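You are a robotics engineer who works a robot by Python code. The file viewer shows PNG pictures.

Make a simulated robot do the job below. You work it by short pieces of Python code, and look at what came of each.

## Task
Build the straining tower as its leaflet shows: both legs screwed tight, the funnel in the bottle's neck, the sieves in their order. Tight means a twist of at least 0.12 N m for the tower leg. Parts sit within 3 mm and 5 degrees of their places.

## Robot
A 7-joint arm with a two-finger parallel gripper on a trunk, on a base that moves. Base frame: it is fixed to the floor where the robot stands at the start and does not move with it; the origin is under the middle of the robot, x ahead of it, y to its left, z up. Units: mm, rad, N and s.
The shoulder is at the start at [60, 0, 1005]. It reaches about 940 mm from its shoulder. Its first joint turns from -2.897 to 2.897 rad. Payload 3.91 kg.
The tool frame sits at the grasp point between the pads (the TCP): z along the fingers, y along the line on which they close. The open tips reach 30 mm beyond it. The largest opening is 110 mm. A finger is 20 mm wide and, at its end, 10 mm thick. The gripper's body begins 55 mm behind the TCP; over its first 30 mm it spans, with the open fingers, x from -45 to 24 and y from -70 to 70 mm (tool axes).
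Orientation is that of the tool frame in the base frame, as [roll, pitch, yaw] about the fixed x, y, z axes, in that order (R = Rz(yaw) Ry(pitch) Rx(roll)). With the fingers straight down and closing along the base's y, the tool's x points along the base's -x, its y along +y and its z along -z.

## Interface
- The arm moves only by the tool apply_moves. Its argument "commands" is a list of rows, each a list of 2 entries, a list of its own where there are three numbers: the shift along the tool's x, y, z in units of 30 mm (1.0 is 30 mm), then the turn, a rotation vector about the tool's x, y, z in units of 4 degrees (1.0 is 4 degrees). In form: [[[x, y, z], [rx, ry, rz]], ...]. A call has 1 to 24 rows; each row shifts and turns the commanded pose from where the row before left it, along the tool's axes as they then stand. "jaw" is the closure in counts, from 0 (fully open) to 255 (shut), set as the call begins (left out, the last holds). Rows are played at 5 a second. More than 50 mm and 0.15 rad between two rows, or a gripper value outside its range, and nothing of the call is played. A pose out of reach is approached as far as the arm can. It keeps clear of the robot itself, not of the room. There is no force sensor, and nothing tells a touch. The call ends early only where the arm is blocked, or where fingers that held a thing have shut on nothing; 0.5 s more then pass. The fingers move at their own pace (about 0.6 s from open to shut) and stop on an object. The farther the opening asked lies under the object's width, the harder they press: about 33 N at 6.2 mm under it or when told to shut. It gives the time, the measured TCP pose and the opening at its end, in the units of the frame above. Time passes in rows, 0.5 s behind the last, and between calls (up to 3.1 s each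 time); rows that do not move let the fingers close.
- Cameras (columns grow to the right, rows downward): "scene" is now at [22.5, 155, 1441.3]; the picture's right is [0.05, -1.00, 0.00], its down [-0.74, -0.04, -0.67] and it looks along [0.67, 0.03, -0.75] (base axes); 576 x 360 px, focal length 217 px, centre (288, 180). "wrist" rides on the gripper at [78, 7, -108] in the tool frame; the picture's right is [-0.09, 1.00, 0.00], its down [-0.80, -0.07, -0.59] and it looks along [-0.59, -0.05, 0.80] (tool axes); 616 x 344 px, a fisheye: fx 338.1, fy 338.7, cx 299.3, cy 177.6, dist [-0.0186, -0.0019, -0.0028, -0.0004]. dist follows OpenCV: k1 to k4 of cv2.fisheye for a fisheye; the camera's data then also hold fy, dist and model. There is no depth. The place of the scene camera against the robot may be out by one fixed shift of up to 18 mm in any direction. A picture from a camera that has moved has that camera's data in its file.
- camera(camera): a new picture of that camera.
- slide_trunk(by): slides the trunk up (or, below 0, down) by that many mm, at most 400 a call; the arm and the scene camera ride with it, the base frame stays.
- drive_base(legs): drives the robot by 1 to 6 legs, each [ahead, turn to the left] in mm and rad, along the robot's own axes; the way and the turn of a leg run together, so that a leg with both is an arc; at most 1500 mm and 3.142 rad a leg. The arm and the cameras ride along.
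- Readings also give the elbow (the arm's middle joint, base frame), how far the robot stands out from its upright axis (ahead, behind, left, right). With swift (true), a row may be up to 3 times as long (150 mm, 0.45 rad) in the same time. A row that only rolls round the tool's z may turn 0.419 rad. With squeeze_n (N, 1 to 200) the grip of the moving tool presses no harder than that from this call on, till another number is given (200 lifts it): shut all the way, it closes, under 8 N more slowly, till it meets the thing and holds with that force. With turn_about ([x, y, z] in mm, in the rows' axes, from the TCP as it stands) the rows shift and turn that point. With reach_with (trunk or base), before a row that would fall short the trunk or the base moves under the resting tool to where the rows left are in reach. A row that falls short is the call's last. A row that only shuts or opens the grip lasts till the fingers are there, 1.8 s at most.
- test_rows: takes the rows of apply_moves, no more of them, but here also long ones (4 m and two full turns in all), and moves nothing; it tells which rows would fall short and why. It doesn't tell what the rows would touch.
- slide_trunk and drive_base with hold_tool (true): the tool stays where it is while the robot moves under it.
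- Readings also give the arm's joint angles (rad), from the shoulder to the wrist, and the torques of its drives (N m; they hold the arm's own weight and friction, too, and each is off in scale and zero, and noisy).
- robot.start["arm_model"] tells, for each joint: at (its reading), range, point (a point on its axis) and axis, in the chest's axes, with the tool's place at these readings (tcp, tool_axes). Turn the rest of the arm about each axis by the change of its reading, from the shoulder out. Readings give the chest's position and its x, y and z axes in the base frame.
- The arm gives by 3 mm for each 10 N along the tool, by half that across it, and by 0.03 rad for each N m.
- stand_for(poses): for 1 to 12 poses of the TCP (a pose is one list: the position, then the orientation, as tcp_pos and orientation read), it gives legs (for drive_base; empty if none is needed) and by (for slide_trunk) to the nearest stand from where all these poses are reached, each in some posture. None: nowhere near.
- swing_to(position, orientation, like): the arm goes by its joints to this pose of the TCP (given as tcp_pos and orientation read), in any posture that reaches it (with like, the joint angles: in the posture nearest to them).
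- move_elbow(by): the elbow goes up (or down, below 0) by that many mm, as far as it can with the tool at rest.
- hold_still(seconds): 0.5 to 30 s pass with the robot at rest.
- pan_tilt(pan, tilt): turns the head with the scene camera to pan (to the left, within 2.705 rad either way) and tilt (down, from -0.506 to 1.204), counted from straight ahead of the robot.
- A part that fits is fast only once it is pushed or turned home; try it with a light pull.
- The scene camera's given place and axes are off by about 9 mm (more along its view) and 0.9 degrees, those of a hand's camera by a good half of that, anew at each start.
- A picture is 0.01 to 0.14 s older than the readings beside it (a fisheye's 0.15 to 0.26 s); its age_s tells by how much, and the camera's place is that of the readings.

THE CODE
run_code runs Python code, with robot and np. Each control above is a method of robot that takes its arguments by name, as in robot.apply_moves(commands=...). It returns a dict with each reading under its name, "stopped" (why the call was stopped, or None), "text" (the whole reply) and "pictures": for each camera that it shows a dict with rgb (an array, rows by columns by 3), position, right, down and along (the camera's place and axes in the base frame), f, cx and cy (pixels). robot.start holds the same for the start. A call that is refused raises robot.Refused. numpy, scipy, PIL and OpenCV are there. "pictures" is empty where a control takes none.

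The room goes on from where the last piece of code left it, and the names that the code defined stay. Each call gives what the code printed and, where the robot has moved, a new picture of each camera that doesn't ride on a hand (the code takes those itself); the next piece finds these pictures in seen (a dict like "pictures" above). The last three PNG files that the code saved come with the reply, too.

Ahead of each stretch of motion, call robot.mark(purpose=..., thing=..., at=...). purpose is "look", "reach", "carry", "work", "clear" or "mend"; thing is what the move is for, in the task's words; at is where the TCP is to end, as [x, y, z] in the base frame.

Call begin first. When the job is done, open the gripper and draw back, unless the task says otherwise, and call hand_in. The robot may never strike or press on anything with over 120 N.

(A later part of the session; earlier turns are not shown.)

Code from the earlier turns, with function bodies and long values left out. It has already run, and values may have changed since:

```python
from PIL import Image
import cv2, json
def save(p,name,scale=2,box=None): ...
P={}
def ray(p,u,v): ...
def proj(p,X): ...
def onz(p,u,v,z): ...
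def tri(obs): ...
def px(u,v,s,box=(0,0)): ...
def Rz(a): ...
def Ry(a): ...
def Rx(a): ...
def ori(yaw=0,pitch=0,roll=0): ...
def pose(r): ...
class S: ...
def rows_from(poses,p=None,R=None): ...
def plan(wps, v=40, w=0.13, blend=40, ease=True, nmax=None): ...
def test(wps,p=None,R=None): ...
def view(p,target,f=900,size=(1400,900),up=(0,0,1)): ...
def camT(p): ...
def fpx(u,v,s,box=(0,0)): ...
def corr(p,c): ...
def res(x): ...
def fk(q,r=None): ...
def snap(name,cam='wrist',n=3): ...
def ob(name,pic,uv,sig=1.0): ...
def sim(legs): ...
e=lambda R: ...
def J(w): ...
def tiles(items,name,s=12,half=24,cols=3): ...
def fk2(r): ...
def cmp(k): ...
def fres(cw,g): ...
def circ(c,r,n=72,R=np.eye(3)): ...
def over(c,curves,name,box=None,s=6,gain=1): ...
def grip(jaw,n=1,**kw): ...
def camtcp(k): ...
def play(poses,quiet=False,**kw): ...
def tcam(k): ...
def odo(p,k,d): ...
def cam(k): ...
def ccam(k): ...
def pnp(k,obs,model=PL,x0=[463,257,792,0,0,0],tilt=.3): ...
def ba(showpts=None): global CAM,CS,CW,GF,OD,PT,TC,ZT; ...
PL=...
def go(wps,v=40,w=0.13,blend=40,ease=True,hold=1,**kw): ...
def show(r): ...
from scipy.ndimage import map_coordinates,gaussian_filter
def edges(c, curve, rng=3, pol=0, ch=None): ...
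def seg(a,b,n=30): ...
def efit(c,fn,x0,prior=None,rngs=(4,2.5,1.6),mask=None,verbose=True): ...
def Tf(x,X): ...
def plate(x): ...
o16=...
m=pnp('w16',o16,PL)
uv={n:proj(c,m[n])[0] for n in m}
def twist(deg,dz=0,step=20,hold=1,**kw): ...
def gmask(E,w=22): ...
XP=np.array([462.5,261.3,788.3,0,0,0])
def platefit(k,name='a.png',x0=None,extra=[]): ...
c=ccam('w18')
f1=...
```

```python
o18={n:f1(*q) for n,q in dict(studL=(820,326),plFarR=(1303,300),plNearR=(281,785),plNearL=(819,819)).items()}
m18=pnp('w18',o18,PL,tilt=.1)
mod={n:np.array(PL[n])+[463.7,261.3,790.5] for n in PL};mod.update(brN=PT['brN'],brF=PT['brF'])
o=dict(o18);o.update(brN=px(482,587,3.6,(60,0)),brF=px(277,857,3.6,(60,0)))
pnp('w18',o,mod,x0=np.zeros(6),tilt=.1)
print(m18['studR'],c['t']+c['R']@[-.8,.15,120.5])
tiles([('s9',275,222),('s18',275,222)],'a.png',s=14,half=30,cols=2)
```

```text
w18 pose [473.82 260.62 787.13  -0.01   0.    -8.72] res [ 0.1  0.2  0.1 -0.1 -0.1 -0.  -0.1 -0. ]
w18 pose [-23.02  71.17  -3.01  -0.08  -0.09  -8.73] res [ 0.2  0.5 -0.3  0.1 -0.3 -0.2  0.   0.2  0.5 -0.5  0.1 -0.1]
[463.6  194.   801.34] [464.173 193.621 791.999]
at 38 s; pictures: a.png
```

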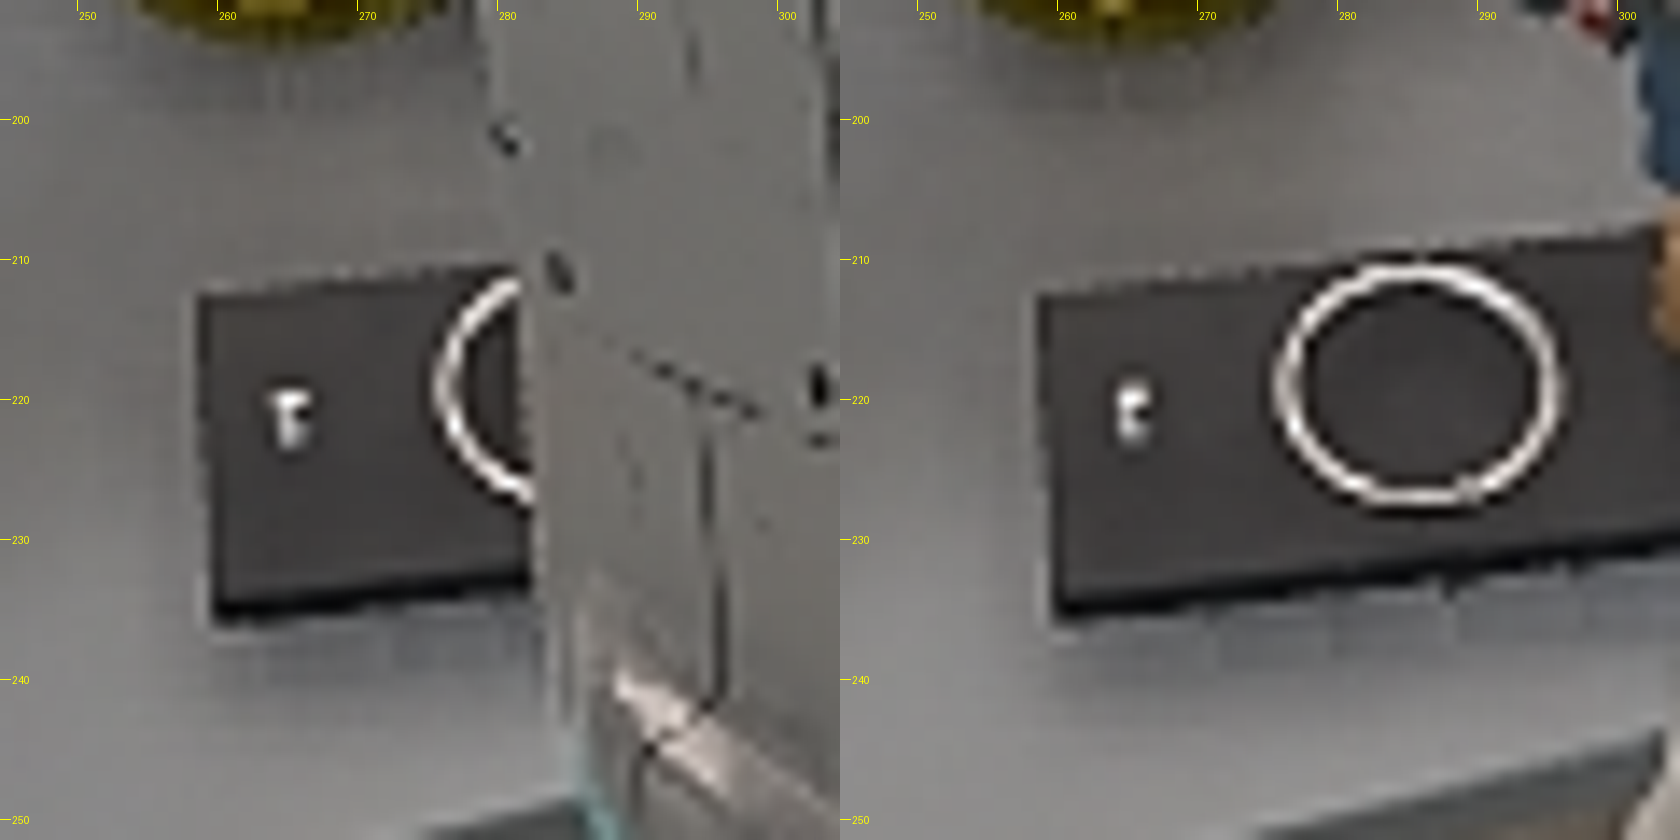

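```python
twist(216,step=21.7,hold=3)
print(S.last['joints allow a turn about the tool\'s z of'])
snap('w19');cmp('w19');snap('s19','scene')
def plview(k,name='a.png'):
    c=ccam(k);over(c,plate(XP)+[circ(Tf(XP,PL['studL']),3),circ(Tf(XP,PL['studR'])-[0,0,14.2],11)],name,(60,0,560,270),3.2,1.3)
XP=np.array([463.3,261.3,789.5,0,0,0]);plview('w19')
tiles([('s18',280,220),('s19',280,220)],'b.png',s=10,half=30,cols=2)
```

```text
t 40.5 cmd [463.6 193.2 912.5] err [-0.3 -0.6  1.6] fk [ 3.3 -1.4  2.8] rot [ 0.15  0.03 -0.06] w 20.9
  q [0.761, 0.082, 0.166, 2.431, -0.019, 0.63, 2.796] tq [0.17, -7.98, -0.37, -6.05, -0.06, -0.67, 0.04]
[0.175, -5.934]
w19 cam->tcp [462.9 192.2 914.9] read [ 0.4  0.4 -0.8] fk [ 3.9 -0.5  0.4] cmd [ 0.7  1.  -2.4] rot read [0.09 0.09 0.09] fk [0.09 0.03 0.04] cmd [-0.05  0.06  0.15]
at 41 s; pictures: scene, a.png, b.png
```

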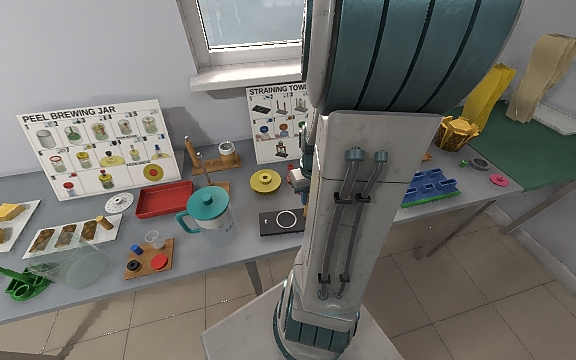

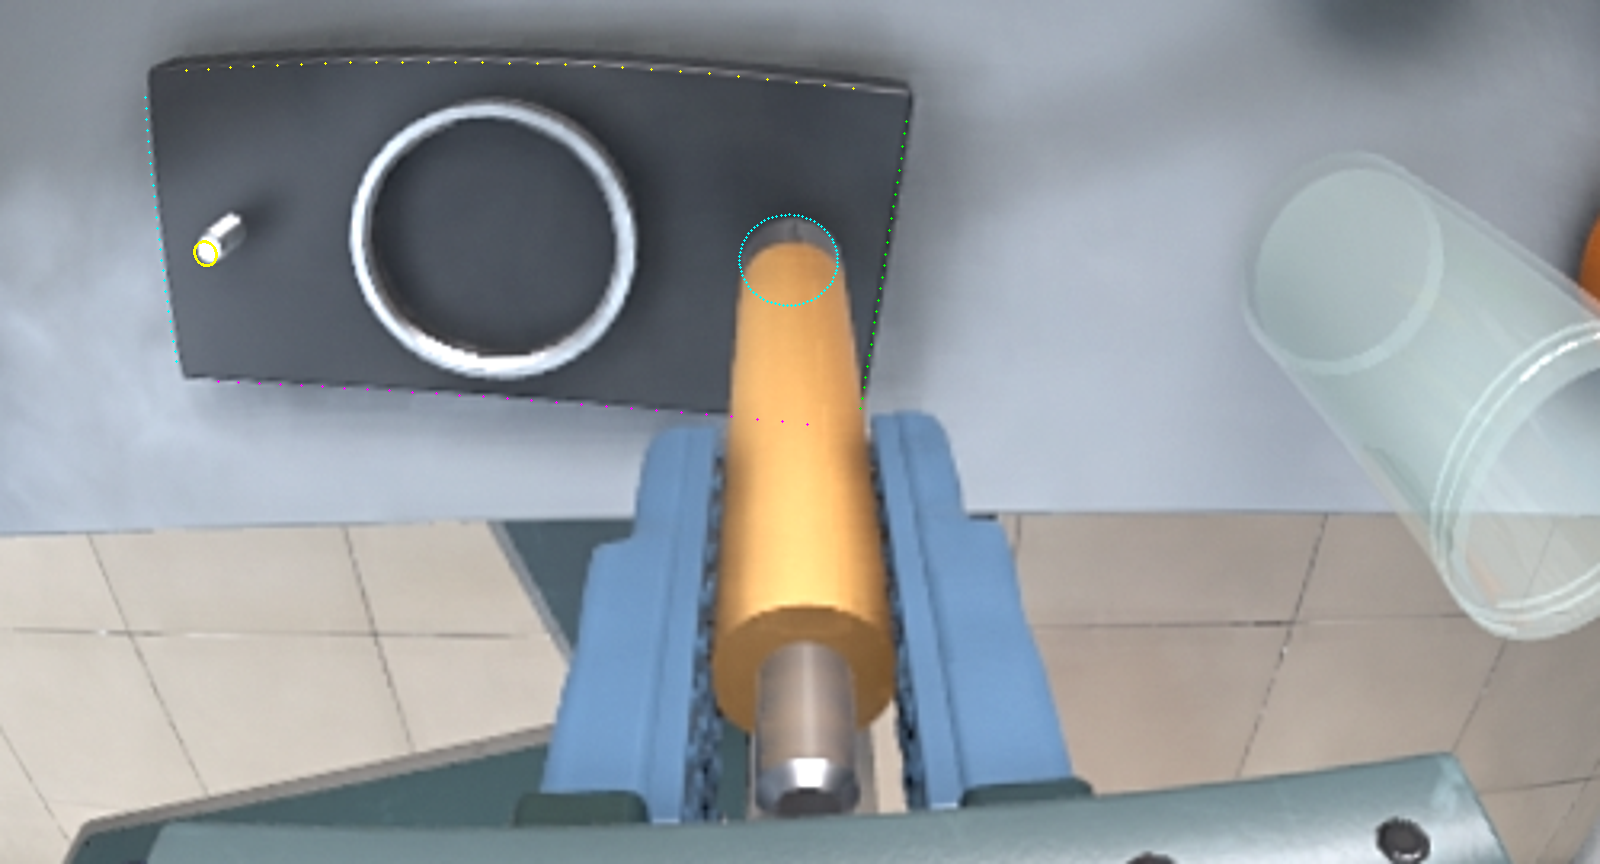

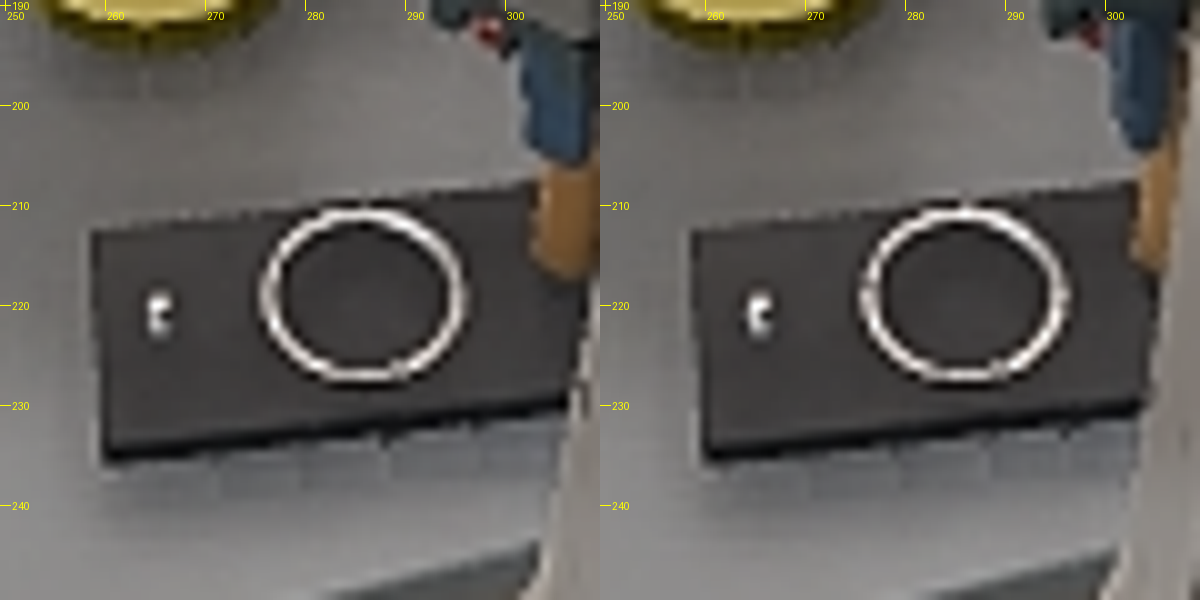

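```python
def legtiles(ks,name):
    im=Image.new('RGB',(400*len(ks),1000))
    for i,k in enumerate(ks):
        g=P[k]['rgb'].astype(float).mean(2);g=np.log(g+5);h=g-gaussian_filter(g,2.5)
        t=Image.fromarray(np.clip(128+h*2200,0,255).astype(np.uint8)).crop((270,60,350,260)).resize((400,1000),Image.BICUBIC);im.paste(t,(400*i,0))
    im.save(name)
snap('w19',n=8)
legtiles(['w15','w17','w18','w19'],'b.png')
c=ccam('w19');uv={n:proj(c,Tf(XP,PL[n]))[0] for n in PL}
f1=tiles([('w19',*uv[n]) for n in PL],'a.png',s=12,half=20,cols=3)
```

```text
at 41 s; pictures: b.png, a.png
```

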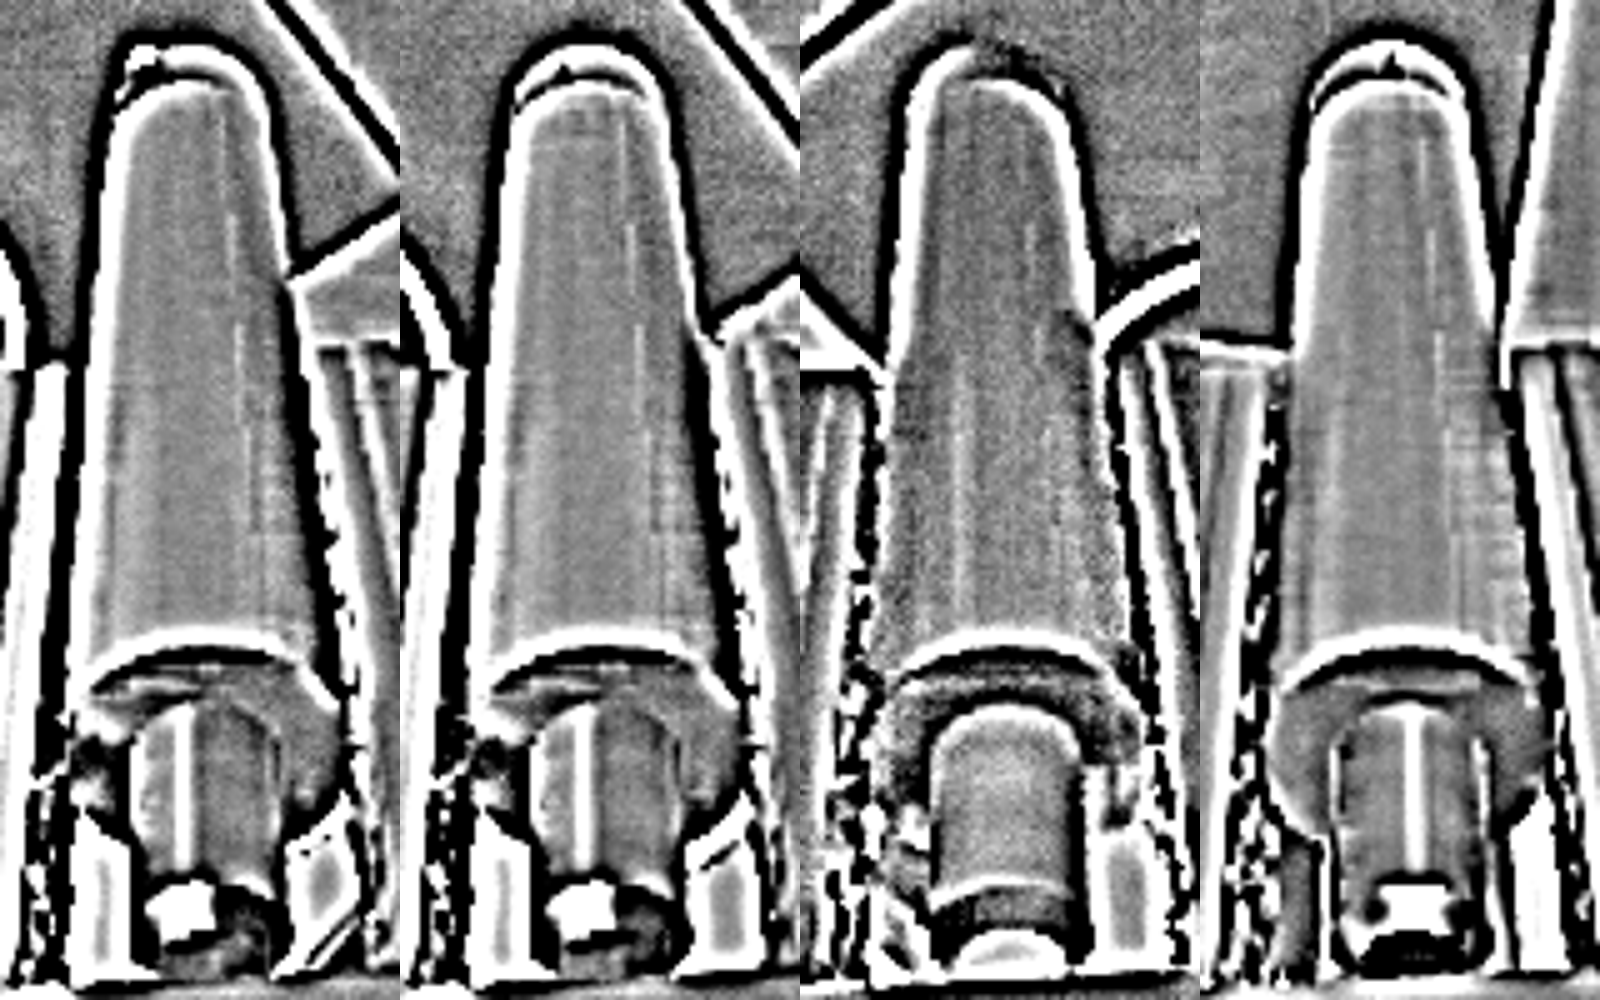

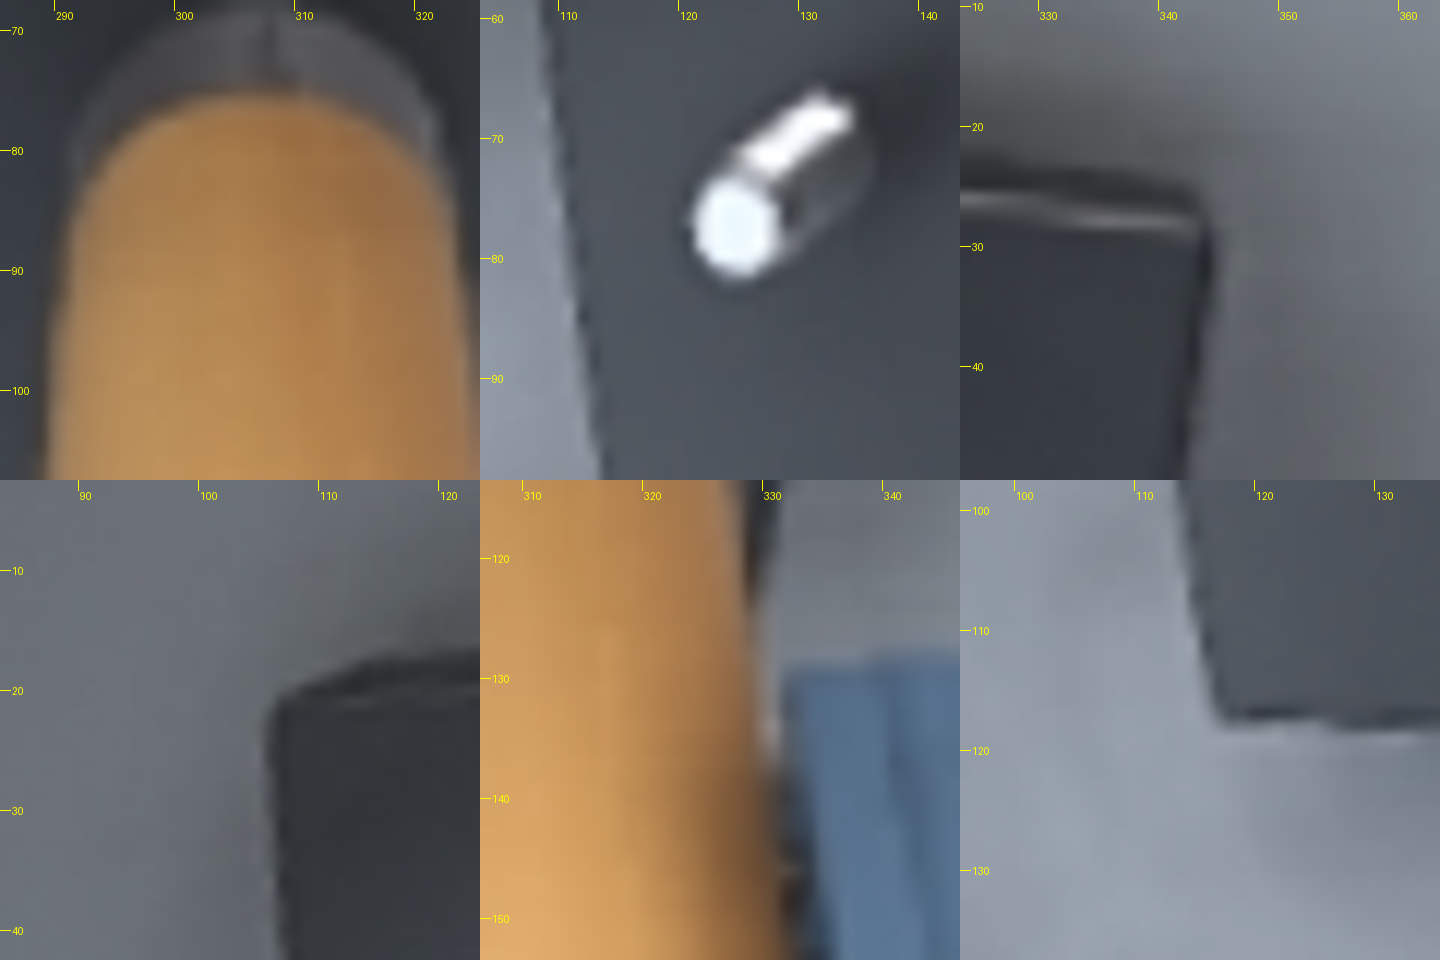

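```python
o19={n:f1(*q) for n,q in dict(studL=(736,227),plFarR=(1218,224),plFarL=(263,710),plNearL=(1217,726)).items()}
m=pnp('w19',o19,PL,tilt=.15);print(m['studR'],c['t']+c['R']@[-.8,.15,120.5])
grip(J(36),n=1)
twist(-326,step=23.5,hold=3)
snap('w20',n=6);plview('w20');print(S.last['joints allow a turn about the tool\'s z of'])
```

```text
w19 pose [464.1  260.53 788.88   0.01   0.04   0.17] res [ 0.   0.3  0.1 -0.1  0.   0.2 -0.2 -0.5]
[464.311 193.13  803.07 ] [462.889 193.138 791.999]
t 41.2 cmd [463.6 193.2 912.5] err [-0.6 -0.9  0. ] fk [ 2.7 -1.5  1.6] rot [ 0.15  0.03 -0.17] w 35.8
  q [0.761, 0.084, 0.166, 2.433, -0.021, 0.627, 2.798] tq [0.32, -8.85, -0.09, -5.47, 0.06, -0.09, -0.01]
t 44.6 cmd [463.6 193.2 912.5] err [-0.3 -1.  -0.4] fk [ 3.4 -1.8  1.6] rot [-0.03  0.01  0.37] w 35.8
  q [1.299, 0.112, 0.731, 2.431, -0.129, 0.632, -2.789] tq [-0.26, -6.98, 0.19, -5.53, 0.04, -0.11, 0.08]
[5.934, -1.396]
at 45 s; pictures: scene, a.png
```

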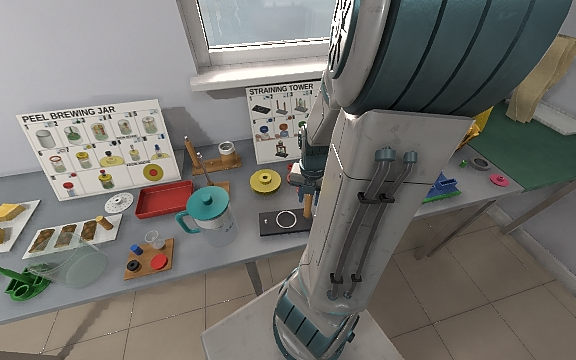

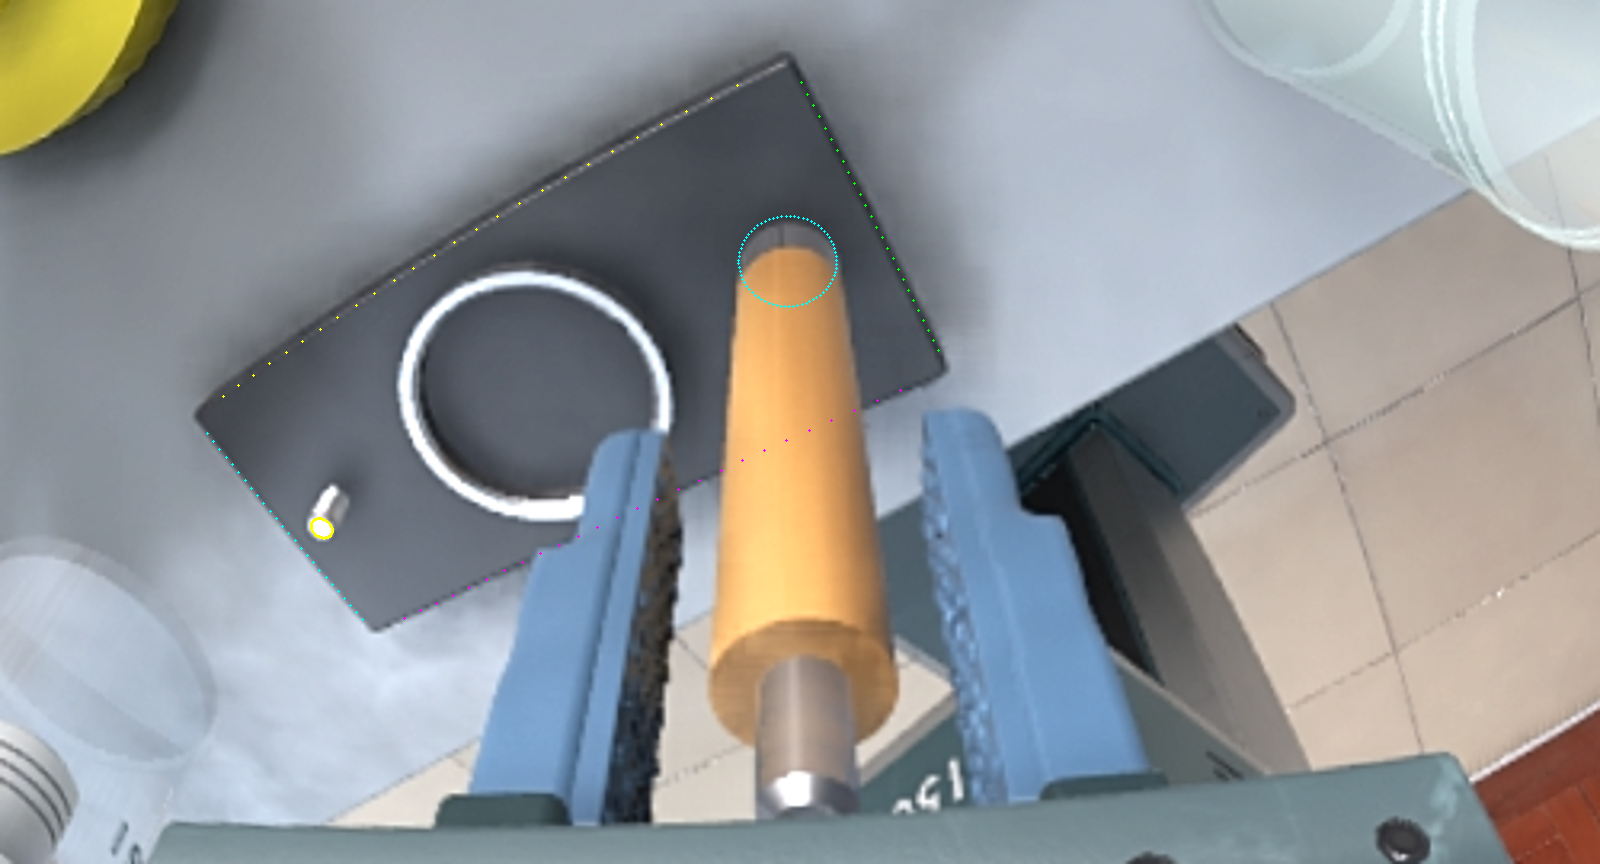

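```python
def plshift(k,ref='s19',box=(252,205,283,240)):
    a=P[ref]['rgb'].mean(2).astype(np.float32);b=P[k]['rgb'].mean(2).astype(np.float32)
    x0,y0,x1,y1=box;W=np.array([[1,0,x0],[0,1,y0]],np.float32)
    try: cc,W=cv2.findTransformECC(a[y0:y1,x0:x1],b,W,cv2.MOTION_TRANSLATION,(3,100,1e-5),None,1)
    except Exception as ex: return 99
    print('plate shift px',(W[:,2]-[x0,y0]).round(2),round(cc,3));return np.linalg.norm(W[:,2]-[x0,y0])
q=S.p+[0.1,0.3,0]
play([(q,S.R)]*7,jaw=255,squeeze_n=6)
snap('w21',n=6)
twist(110,dz=.7,step=22,hold=3)
snap('w22',n=6);snap('s22','scene');plshift('s22');plview('w22');legtiles(['w20','w21','w22'],'b.png')
```

```text
t 47.2 cmd [463.7 193.5 912.5] err [-0.9 -0.3  0.6] fk [ 2.8 -1.7  1.1] rot [-0.03  0.01  0.25] w 21.6
  q [1.299, 0.112, 0.731, 2.433, -0.127, 0.63, -2.787] tq [0.02, -6.64, 0.59, -5.48, 0.02, -0.07, 0.02]
t 49.1 cmd [463.7 193.5 911.8] err [-1.3 -0.3  0.9] fk [ 2.8 -1.7  1.9] rot [0.02 0.02 0.07] w 21.6
  q [1.047, 0.094, 0.466, 2.433, -0.073, 0.627, -0.918] tq [-1.22, -7.35, 1.17, -6.3, 0.42, -0.53, 0.09]
plate shift px [-0.12 -0.04] 0.981
at 49 s; pictures: scene, a.png, b.png
```

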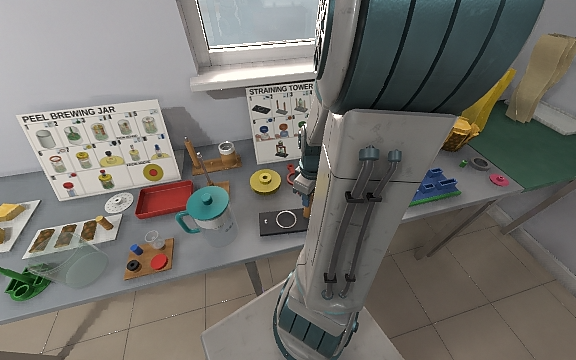

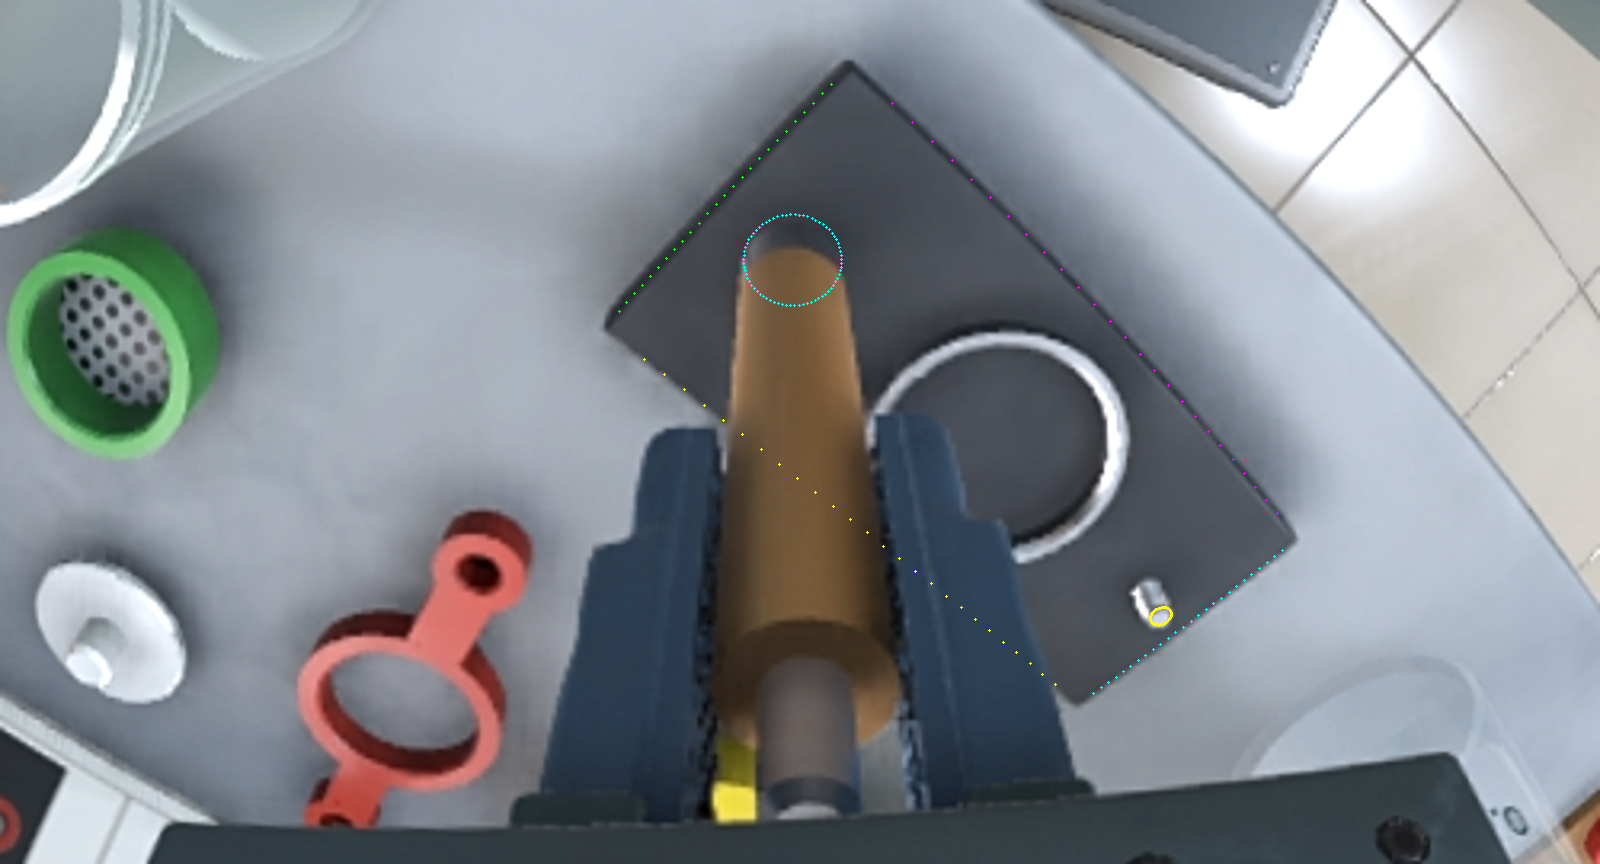

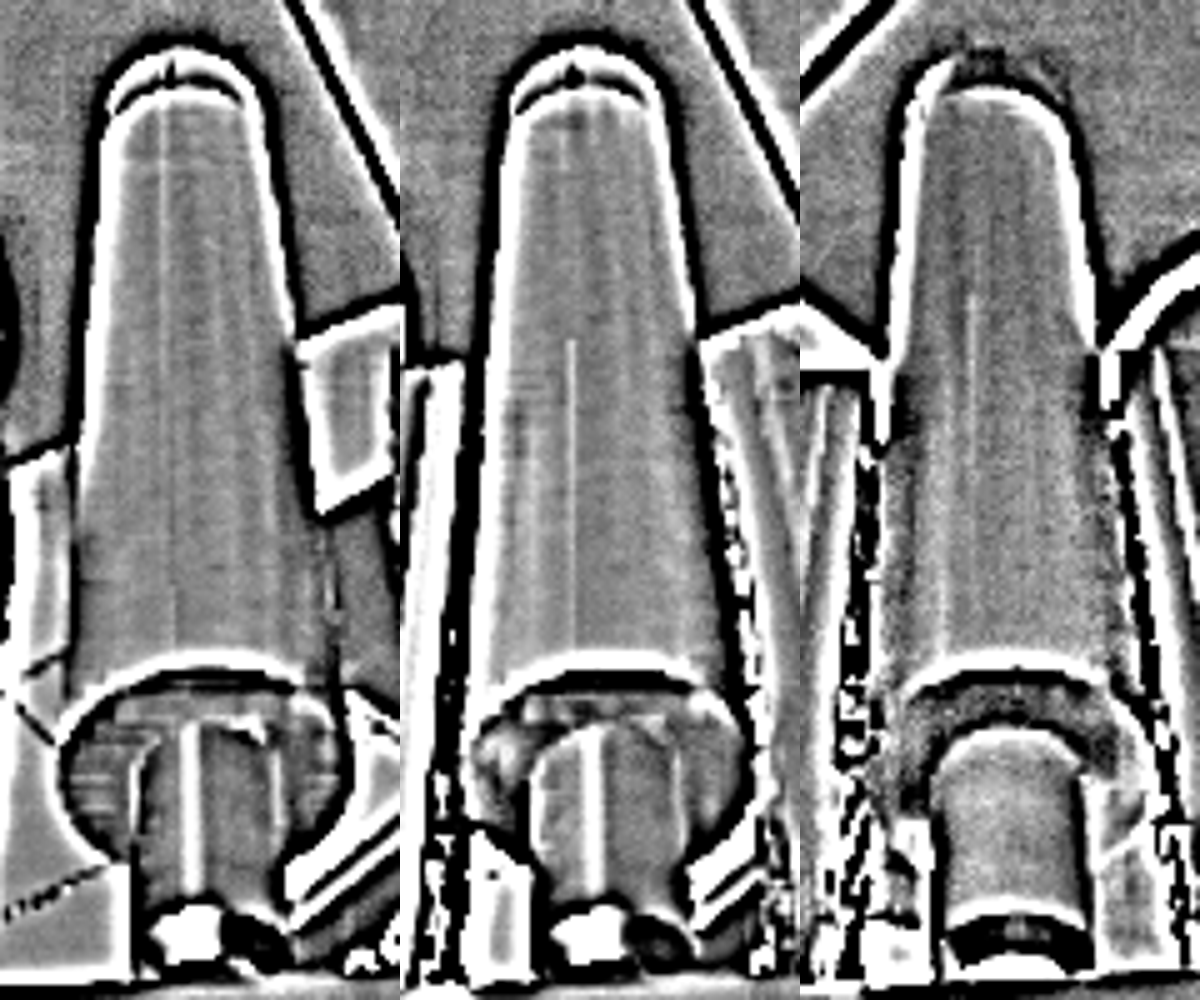

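```python
twist(216,dz=.2,step=23.5,hold=3)
snap('w23',n=6);snap('s23','scene');plshift('s23');plview('w23');legtiles(['w21','w22','w23'],'b.png')
```

```text
t 52.0 cmd [463.7 193.5 911.6] err [-0.3 -0.2  0.5] fk [ 2.8 -1.5  1. ] rot [ 0.11 -0.1   0.06] w 21.6
  q [0.721, 0.087, 0.126, 2.435, -0.016, 0.62, 2.789] tq [0.2, -8.25, -0.05, -5.31, -0.01, 0.01, -0.03]
plate shift px [-0.06 -0.  ] 0.992
at 52 s; pictures: scene, a.png, b.png
```

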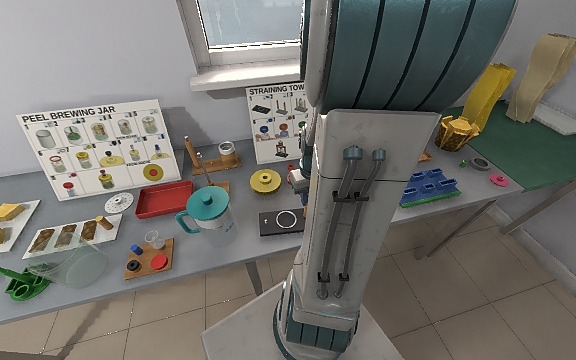

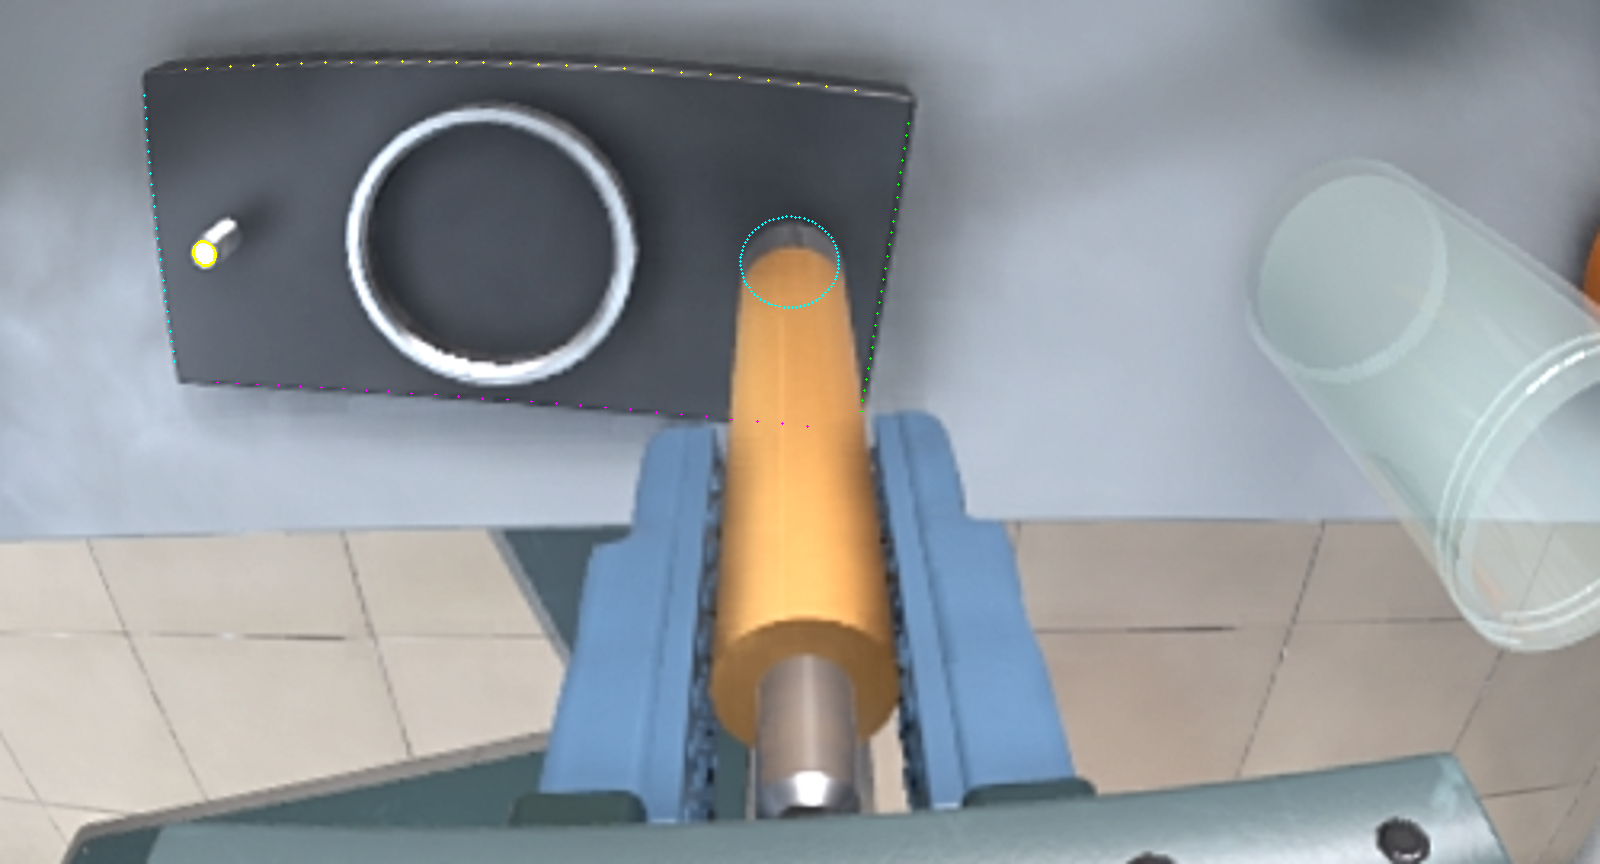

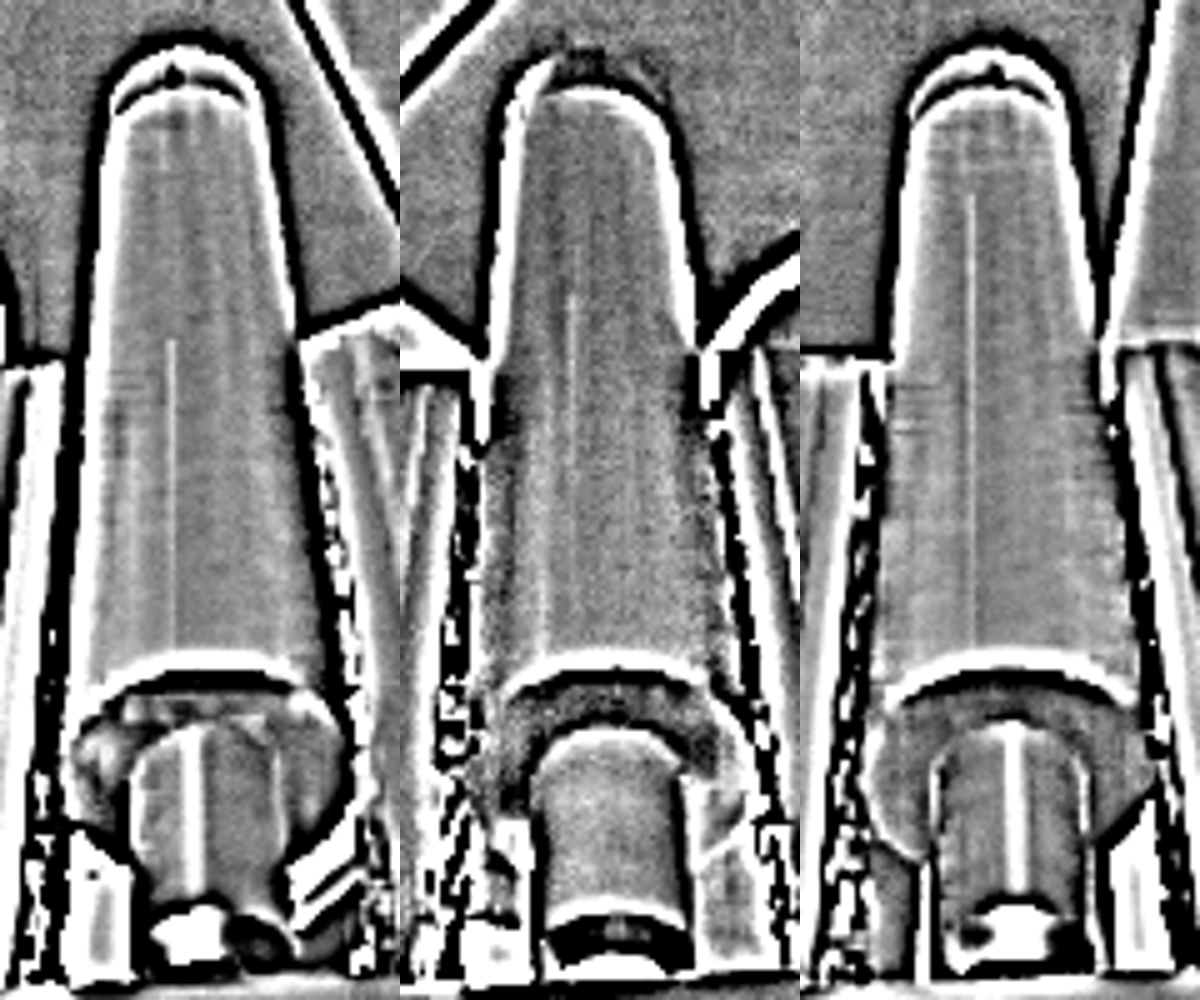

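```python
def rewind(deg=326):
    n=int(np.ceil(deg/23.5));ps=[(S.p,S.R)]+[(S.p,S.R@Rz(-deg*(i+1)/n)) for i in range(n)]
    return play(ps,jaw=J(32),quiet=True)
rewind()
grip(255,n=2,squeeze_n=6);snap('w24',n=6)
twist(326,dz=.8,step=23.5,hold=3)
snap('w25',n=6);snap('s25','scene');plshift('s25');plview('w25');legtiles(['w23','w24','w25'],'b.png')
```

```text
t 57.1 cmd [463.7 193.5 911.6] err [-1.2 -0.8  0.6] fk [ 2.3 -1.6  0.7] rot [-0.05 -0.04  0.2 ] w 21.7
  q [1.271, 0.112, 0.703, 2.436, -0.126, 0.625, -2.786] tq [-0.83, -6.78, 1.06, -5.27, 0.17, -0.16, 0.06]
t 61.2 cmd [463.7 193.5 910.8] err [-1.2 -0.1 -1.3] fk [ 2.7 -1.1  0.3] rot [ 0.07 -0.16  0.17] w 21.7
  q [0.686, 0.089, 0.091, 2.438, -0.012, 0.613, 2.786] tq [-0.29, -9.28, 0.31, -5.79, 0.04, 0.04, -0.01]
plate shift px [-0.09  0.18] 0.982
at 61 s; pictures: scene, a.png, b.png
```

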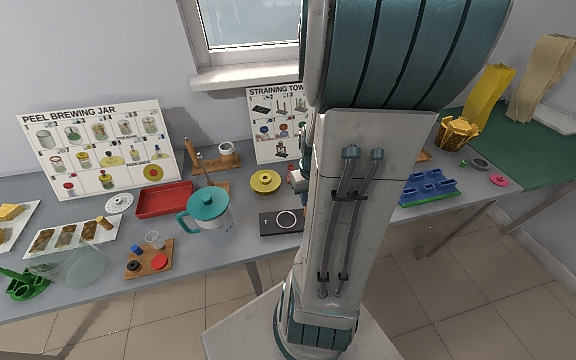

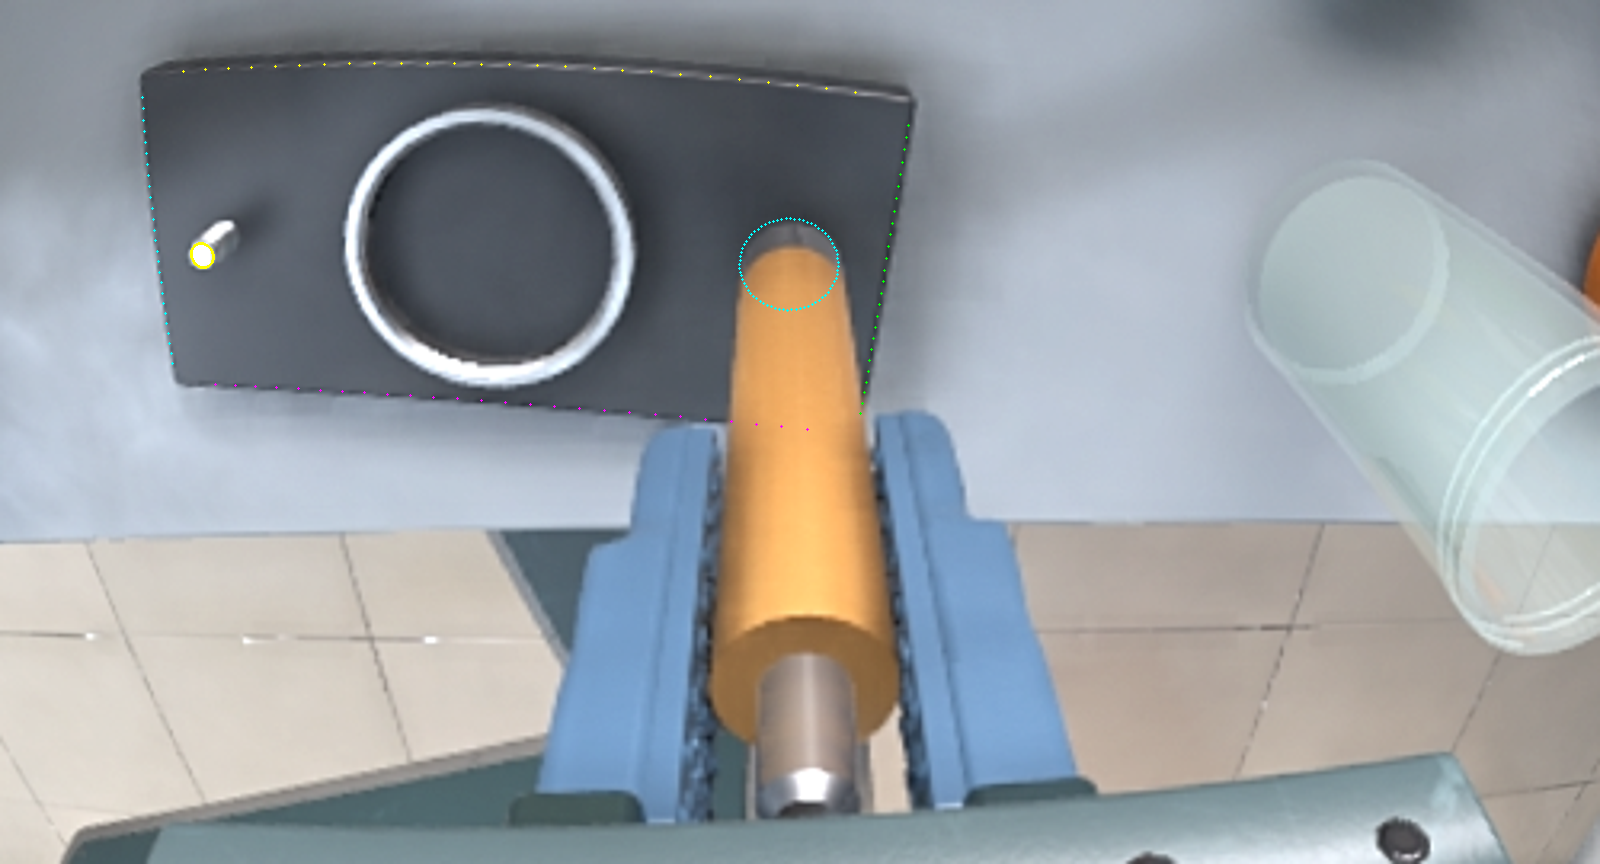

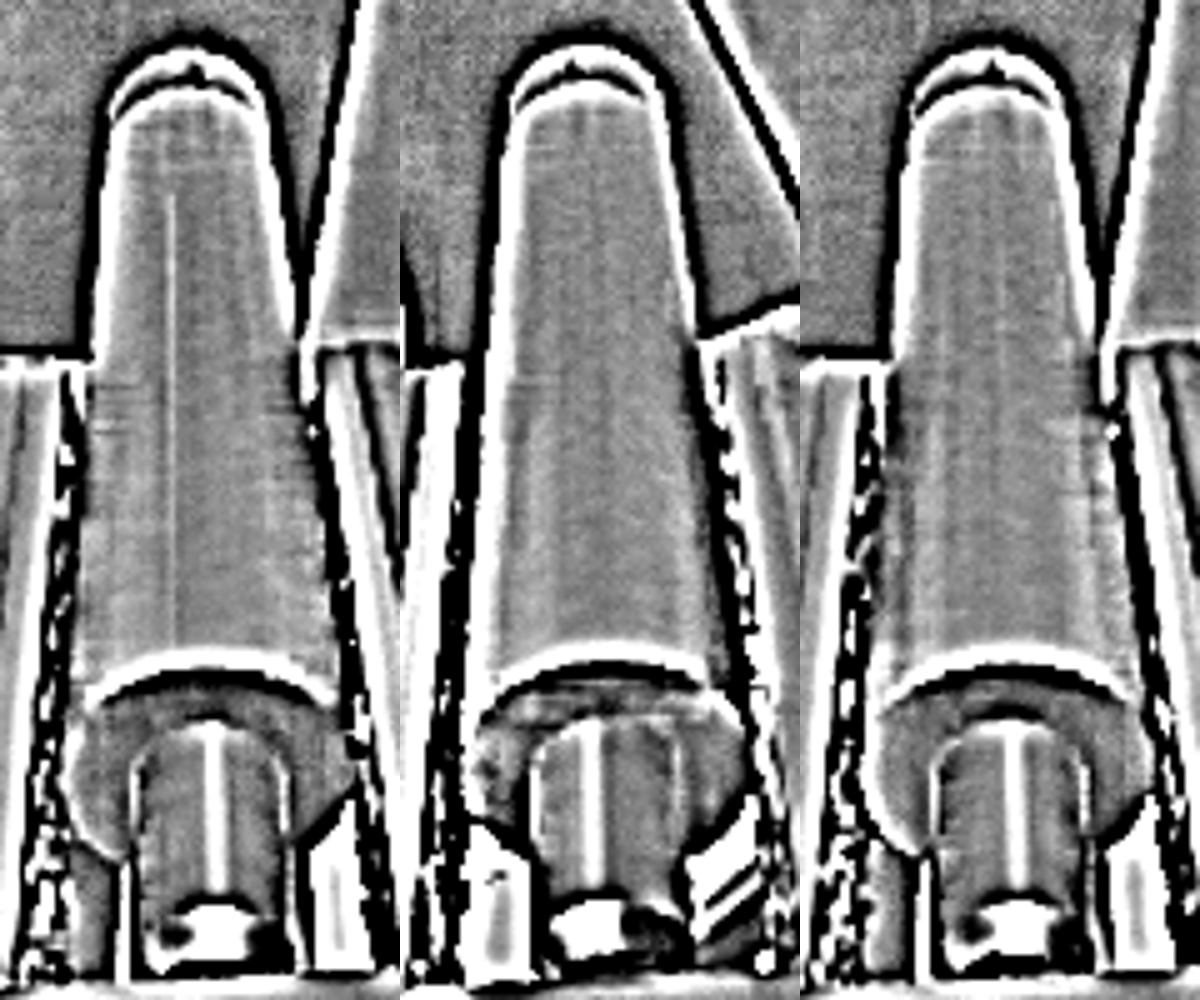

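```python
rewind()
grip(255,n=2,squeeze_n=6);snap('w26',n=6)
twist(280,dz=.8,step=23.5,hold=3)
snap('w27',n=6);snap('s27','scene');plshift('s27');plview('w27');legtiles(['w25','w26','w27'],'b.png')
```

```text
t 67.3 cmd [463.7 193.5 910.8] err [-0.1 -0.4  1.3] fk [ 2.7 -1.6  1.9] rot [-0.03  0.01  0.2 ] w 21.4
  q [1.258, 0.11, 0.688, 2.435, -0.119, 0.625, -2.794] tq [-0.28, -7.39, 0.52, -5.35, -0.01, -0.03, 0.07]
t 70.6 cmd [463.7 193.5 910. ] err [-0.   0.1  0.2] fk [ 2.8 -1.3  2.2] rot [-0.13  0.12  0.18] w 21.4
  q [0.773, 0.089, 0.183, 2.435, -0.03, 0.62, 2.002] tq [-1.02, -8.49, 0.88, -5.28, 0.31, 0.01, 0.12]
plate shift px [-0.12 -0.08] 0.981
at 71 s; pictures: scene, a.png, b.png
```

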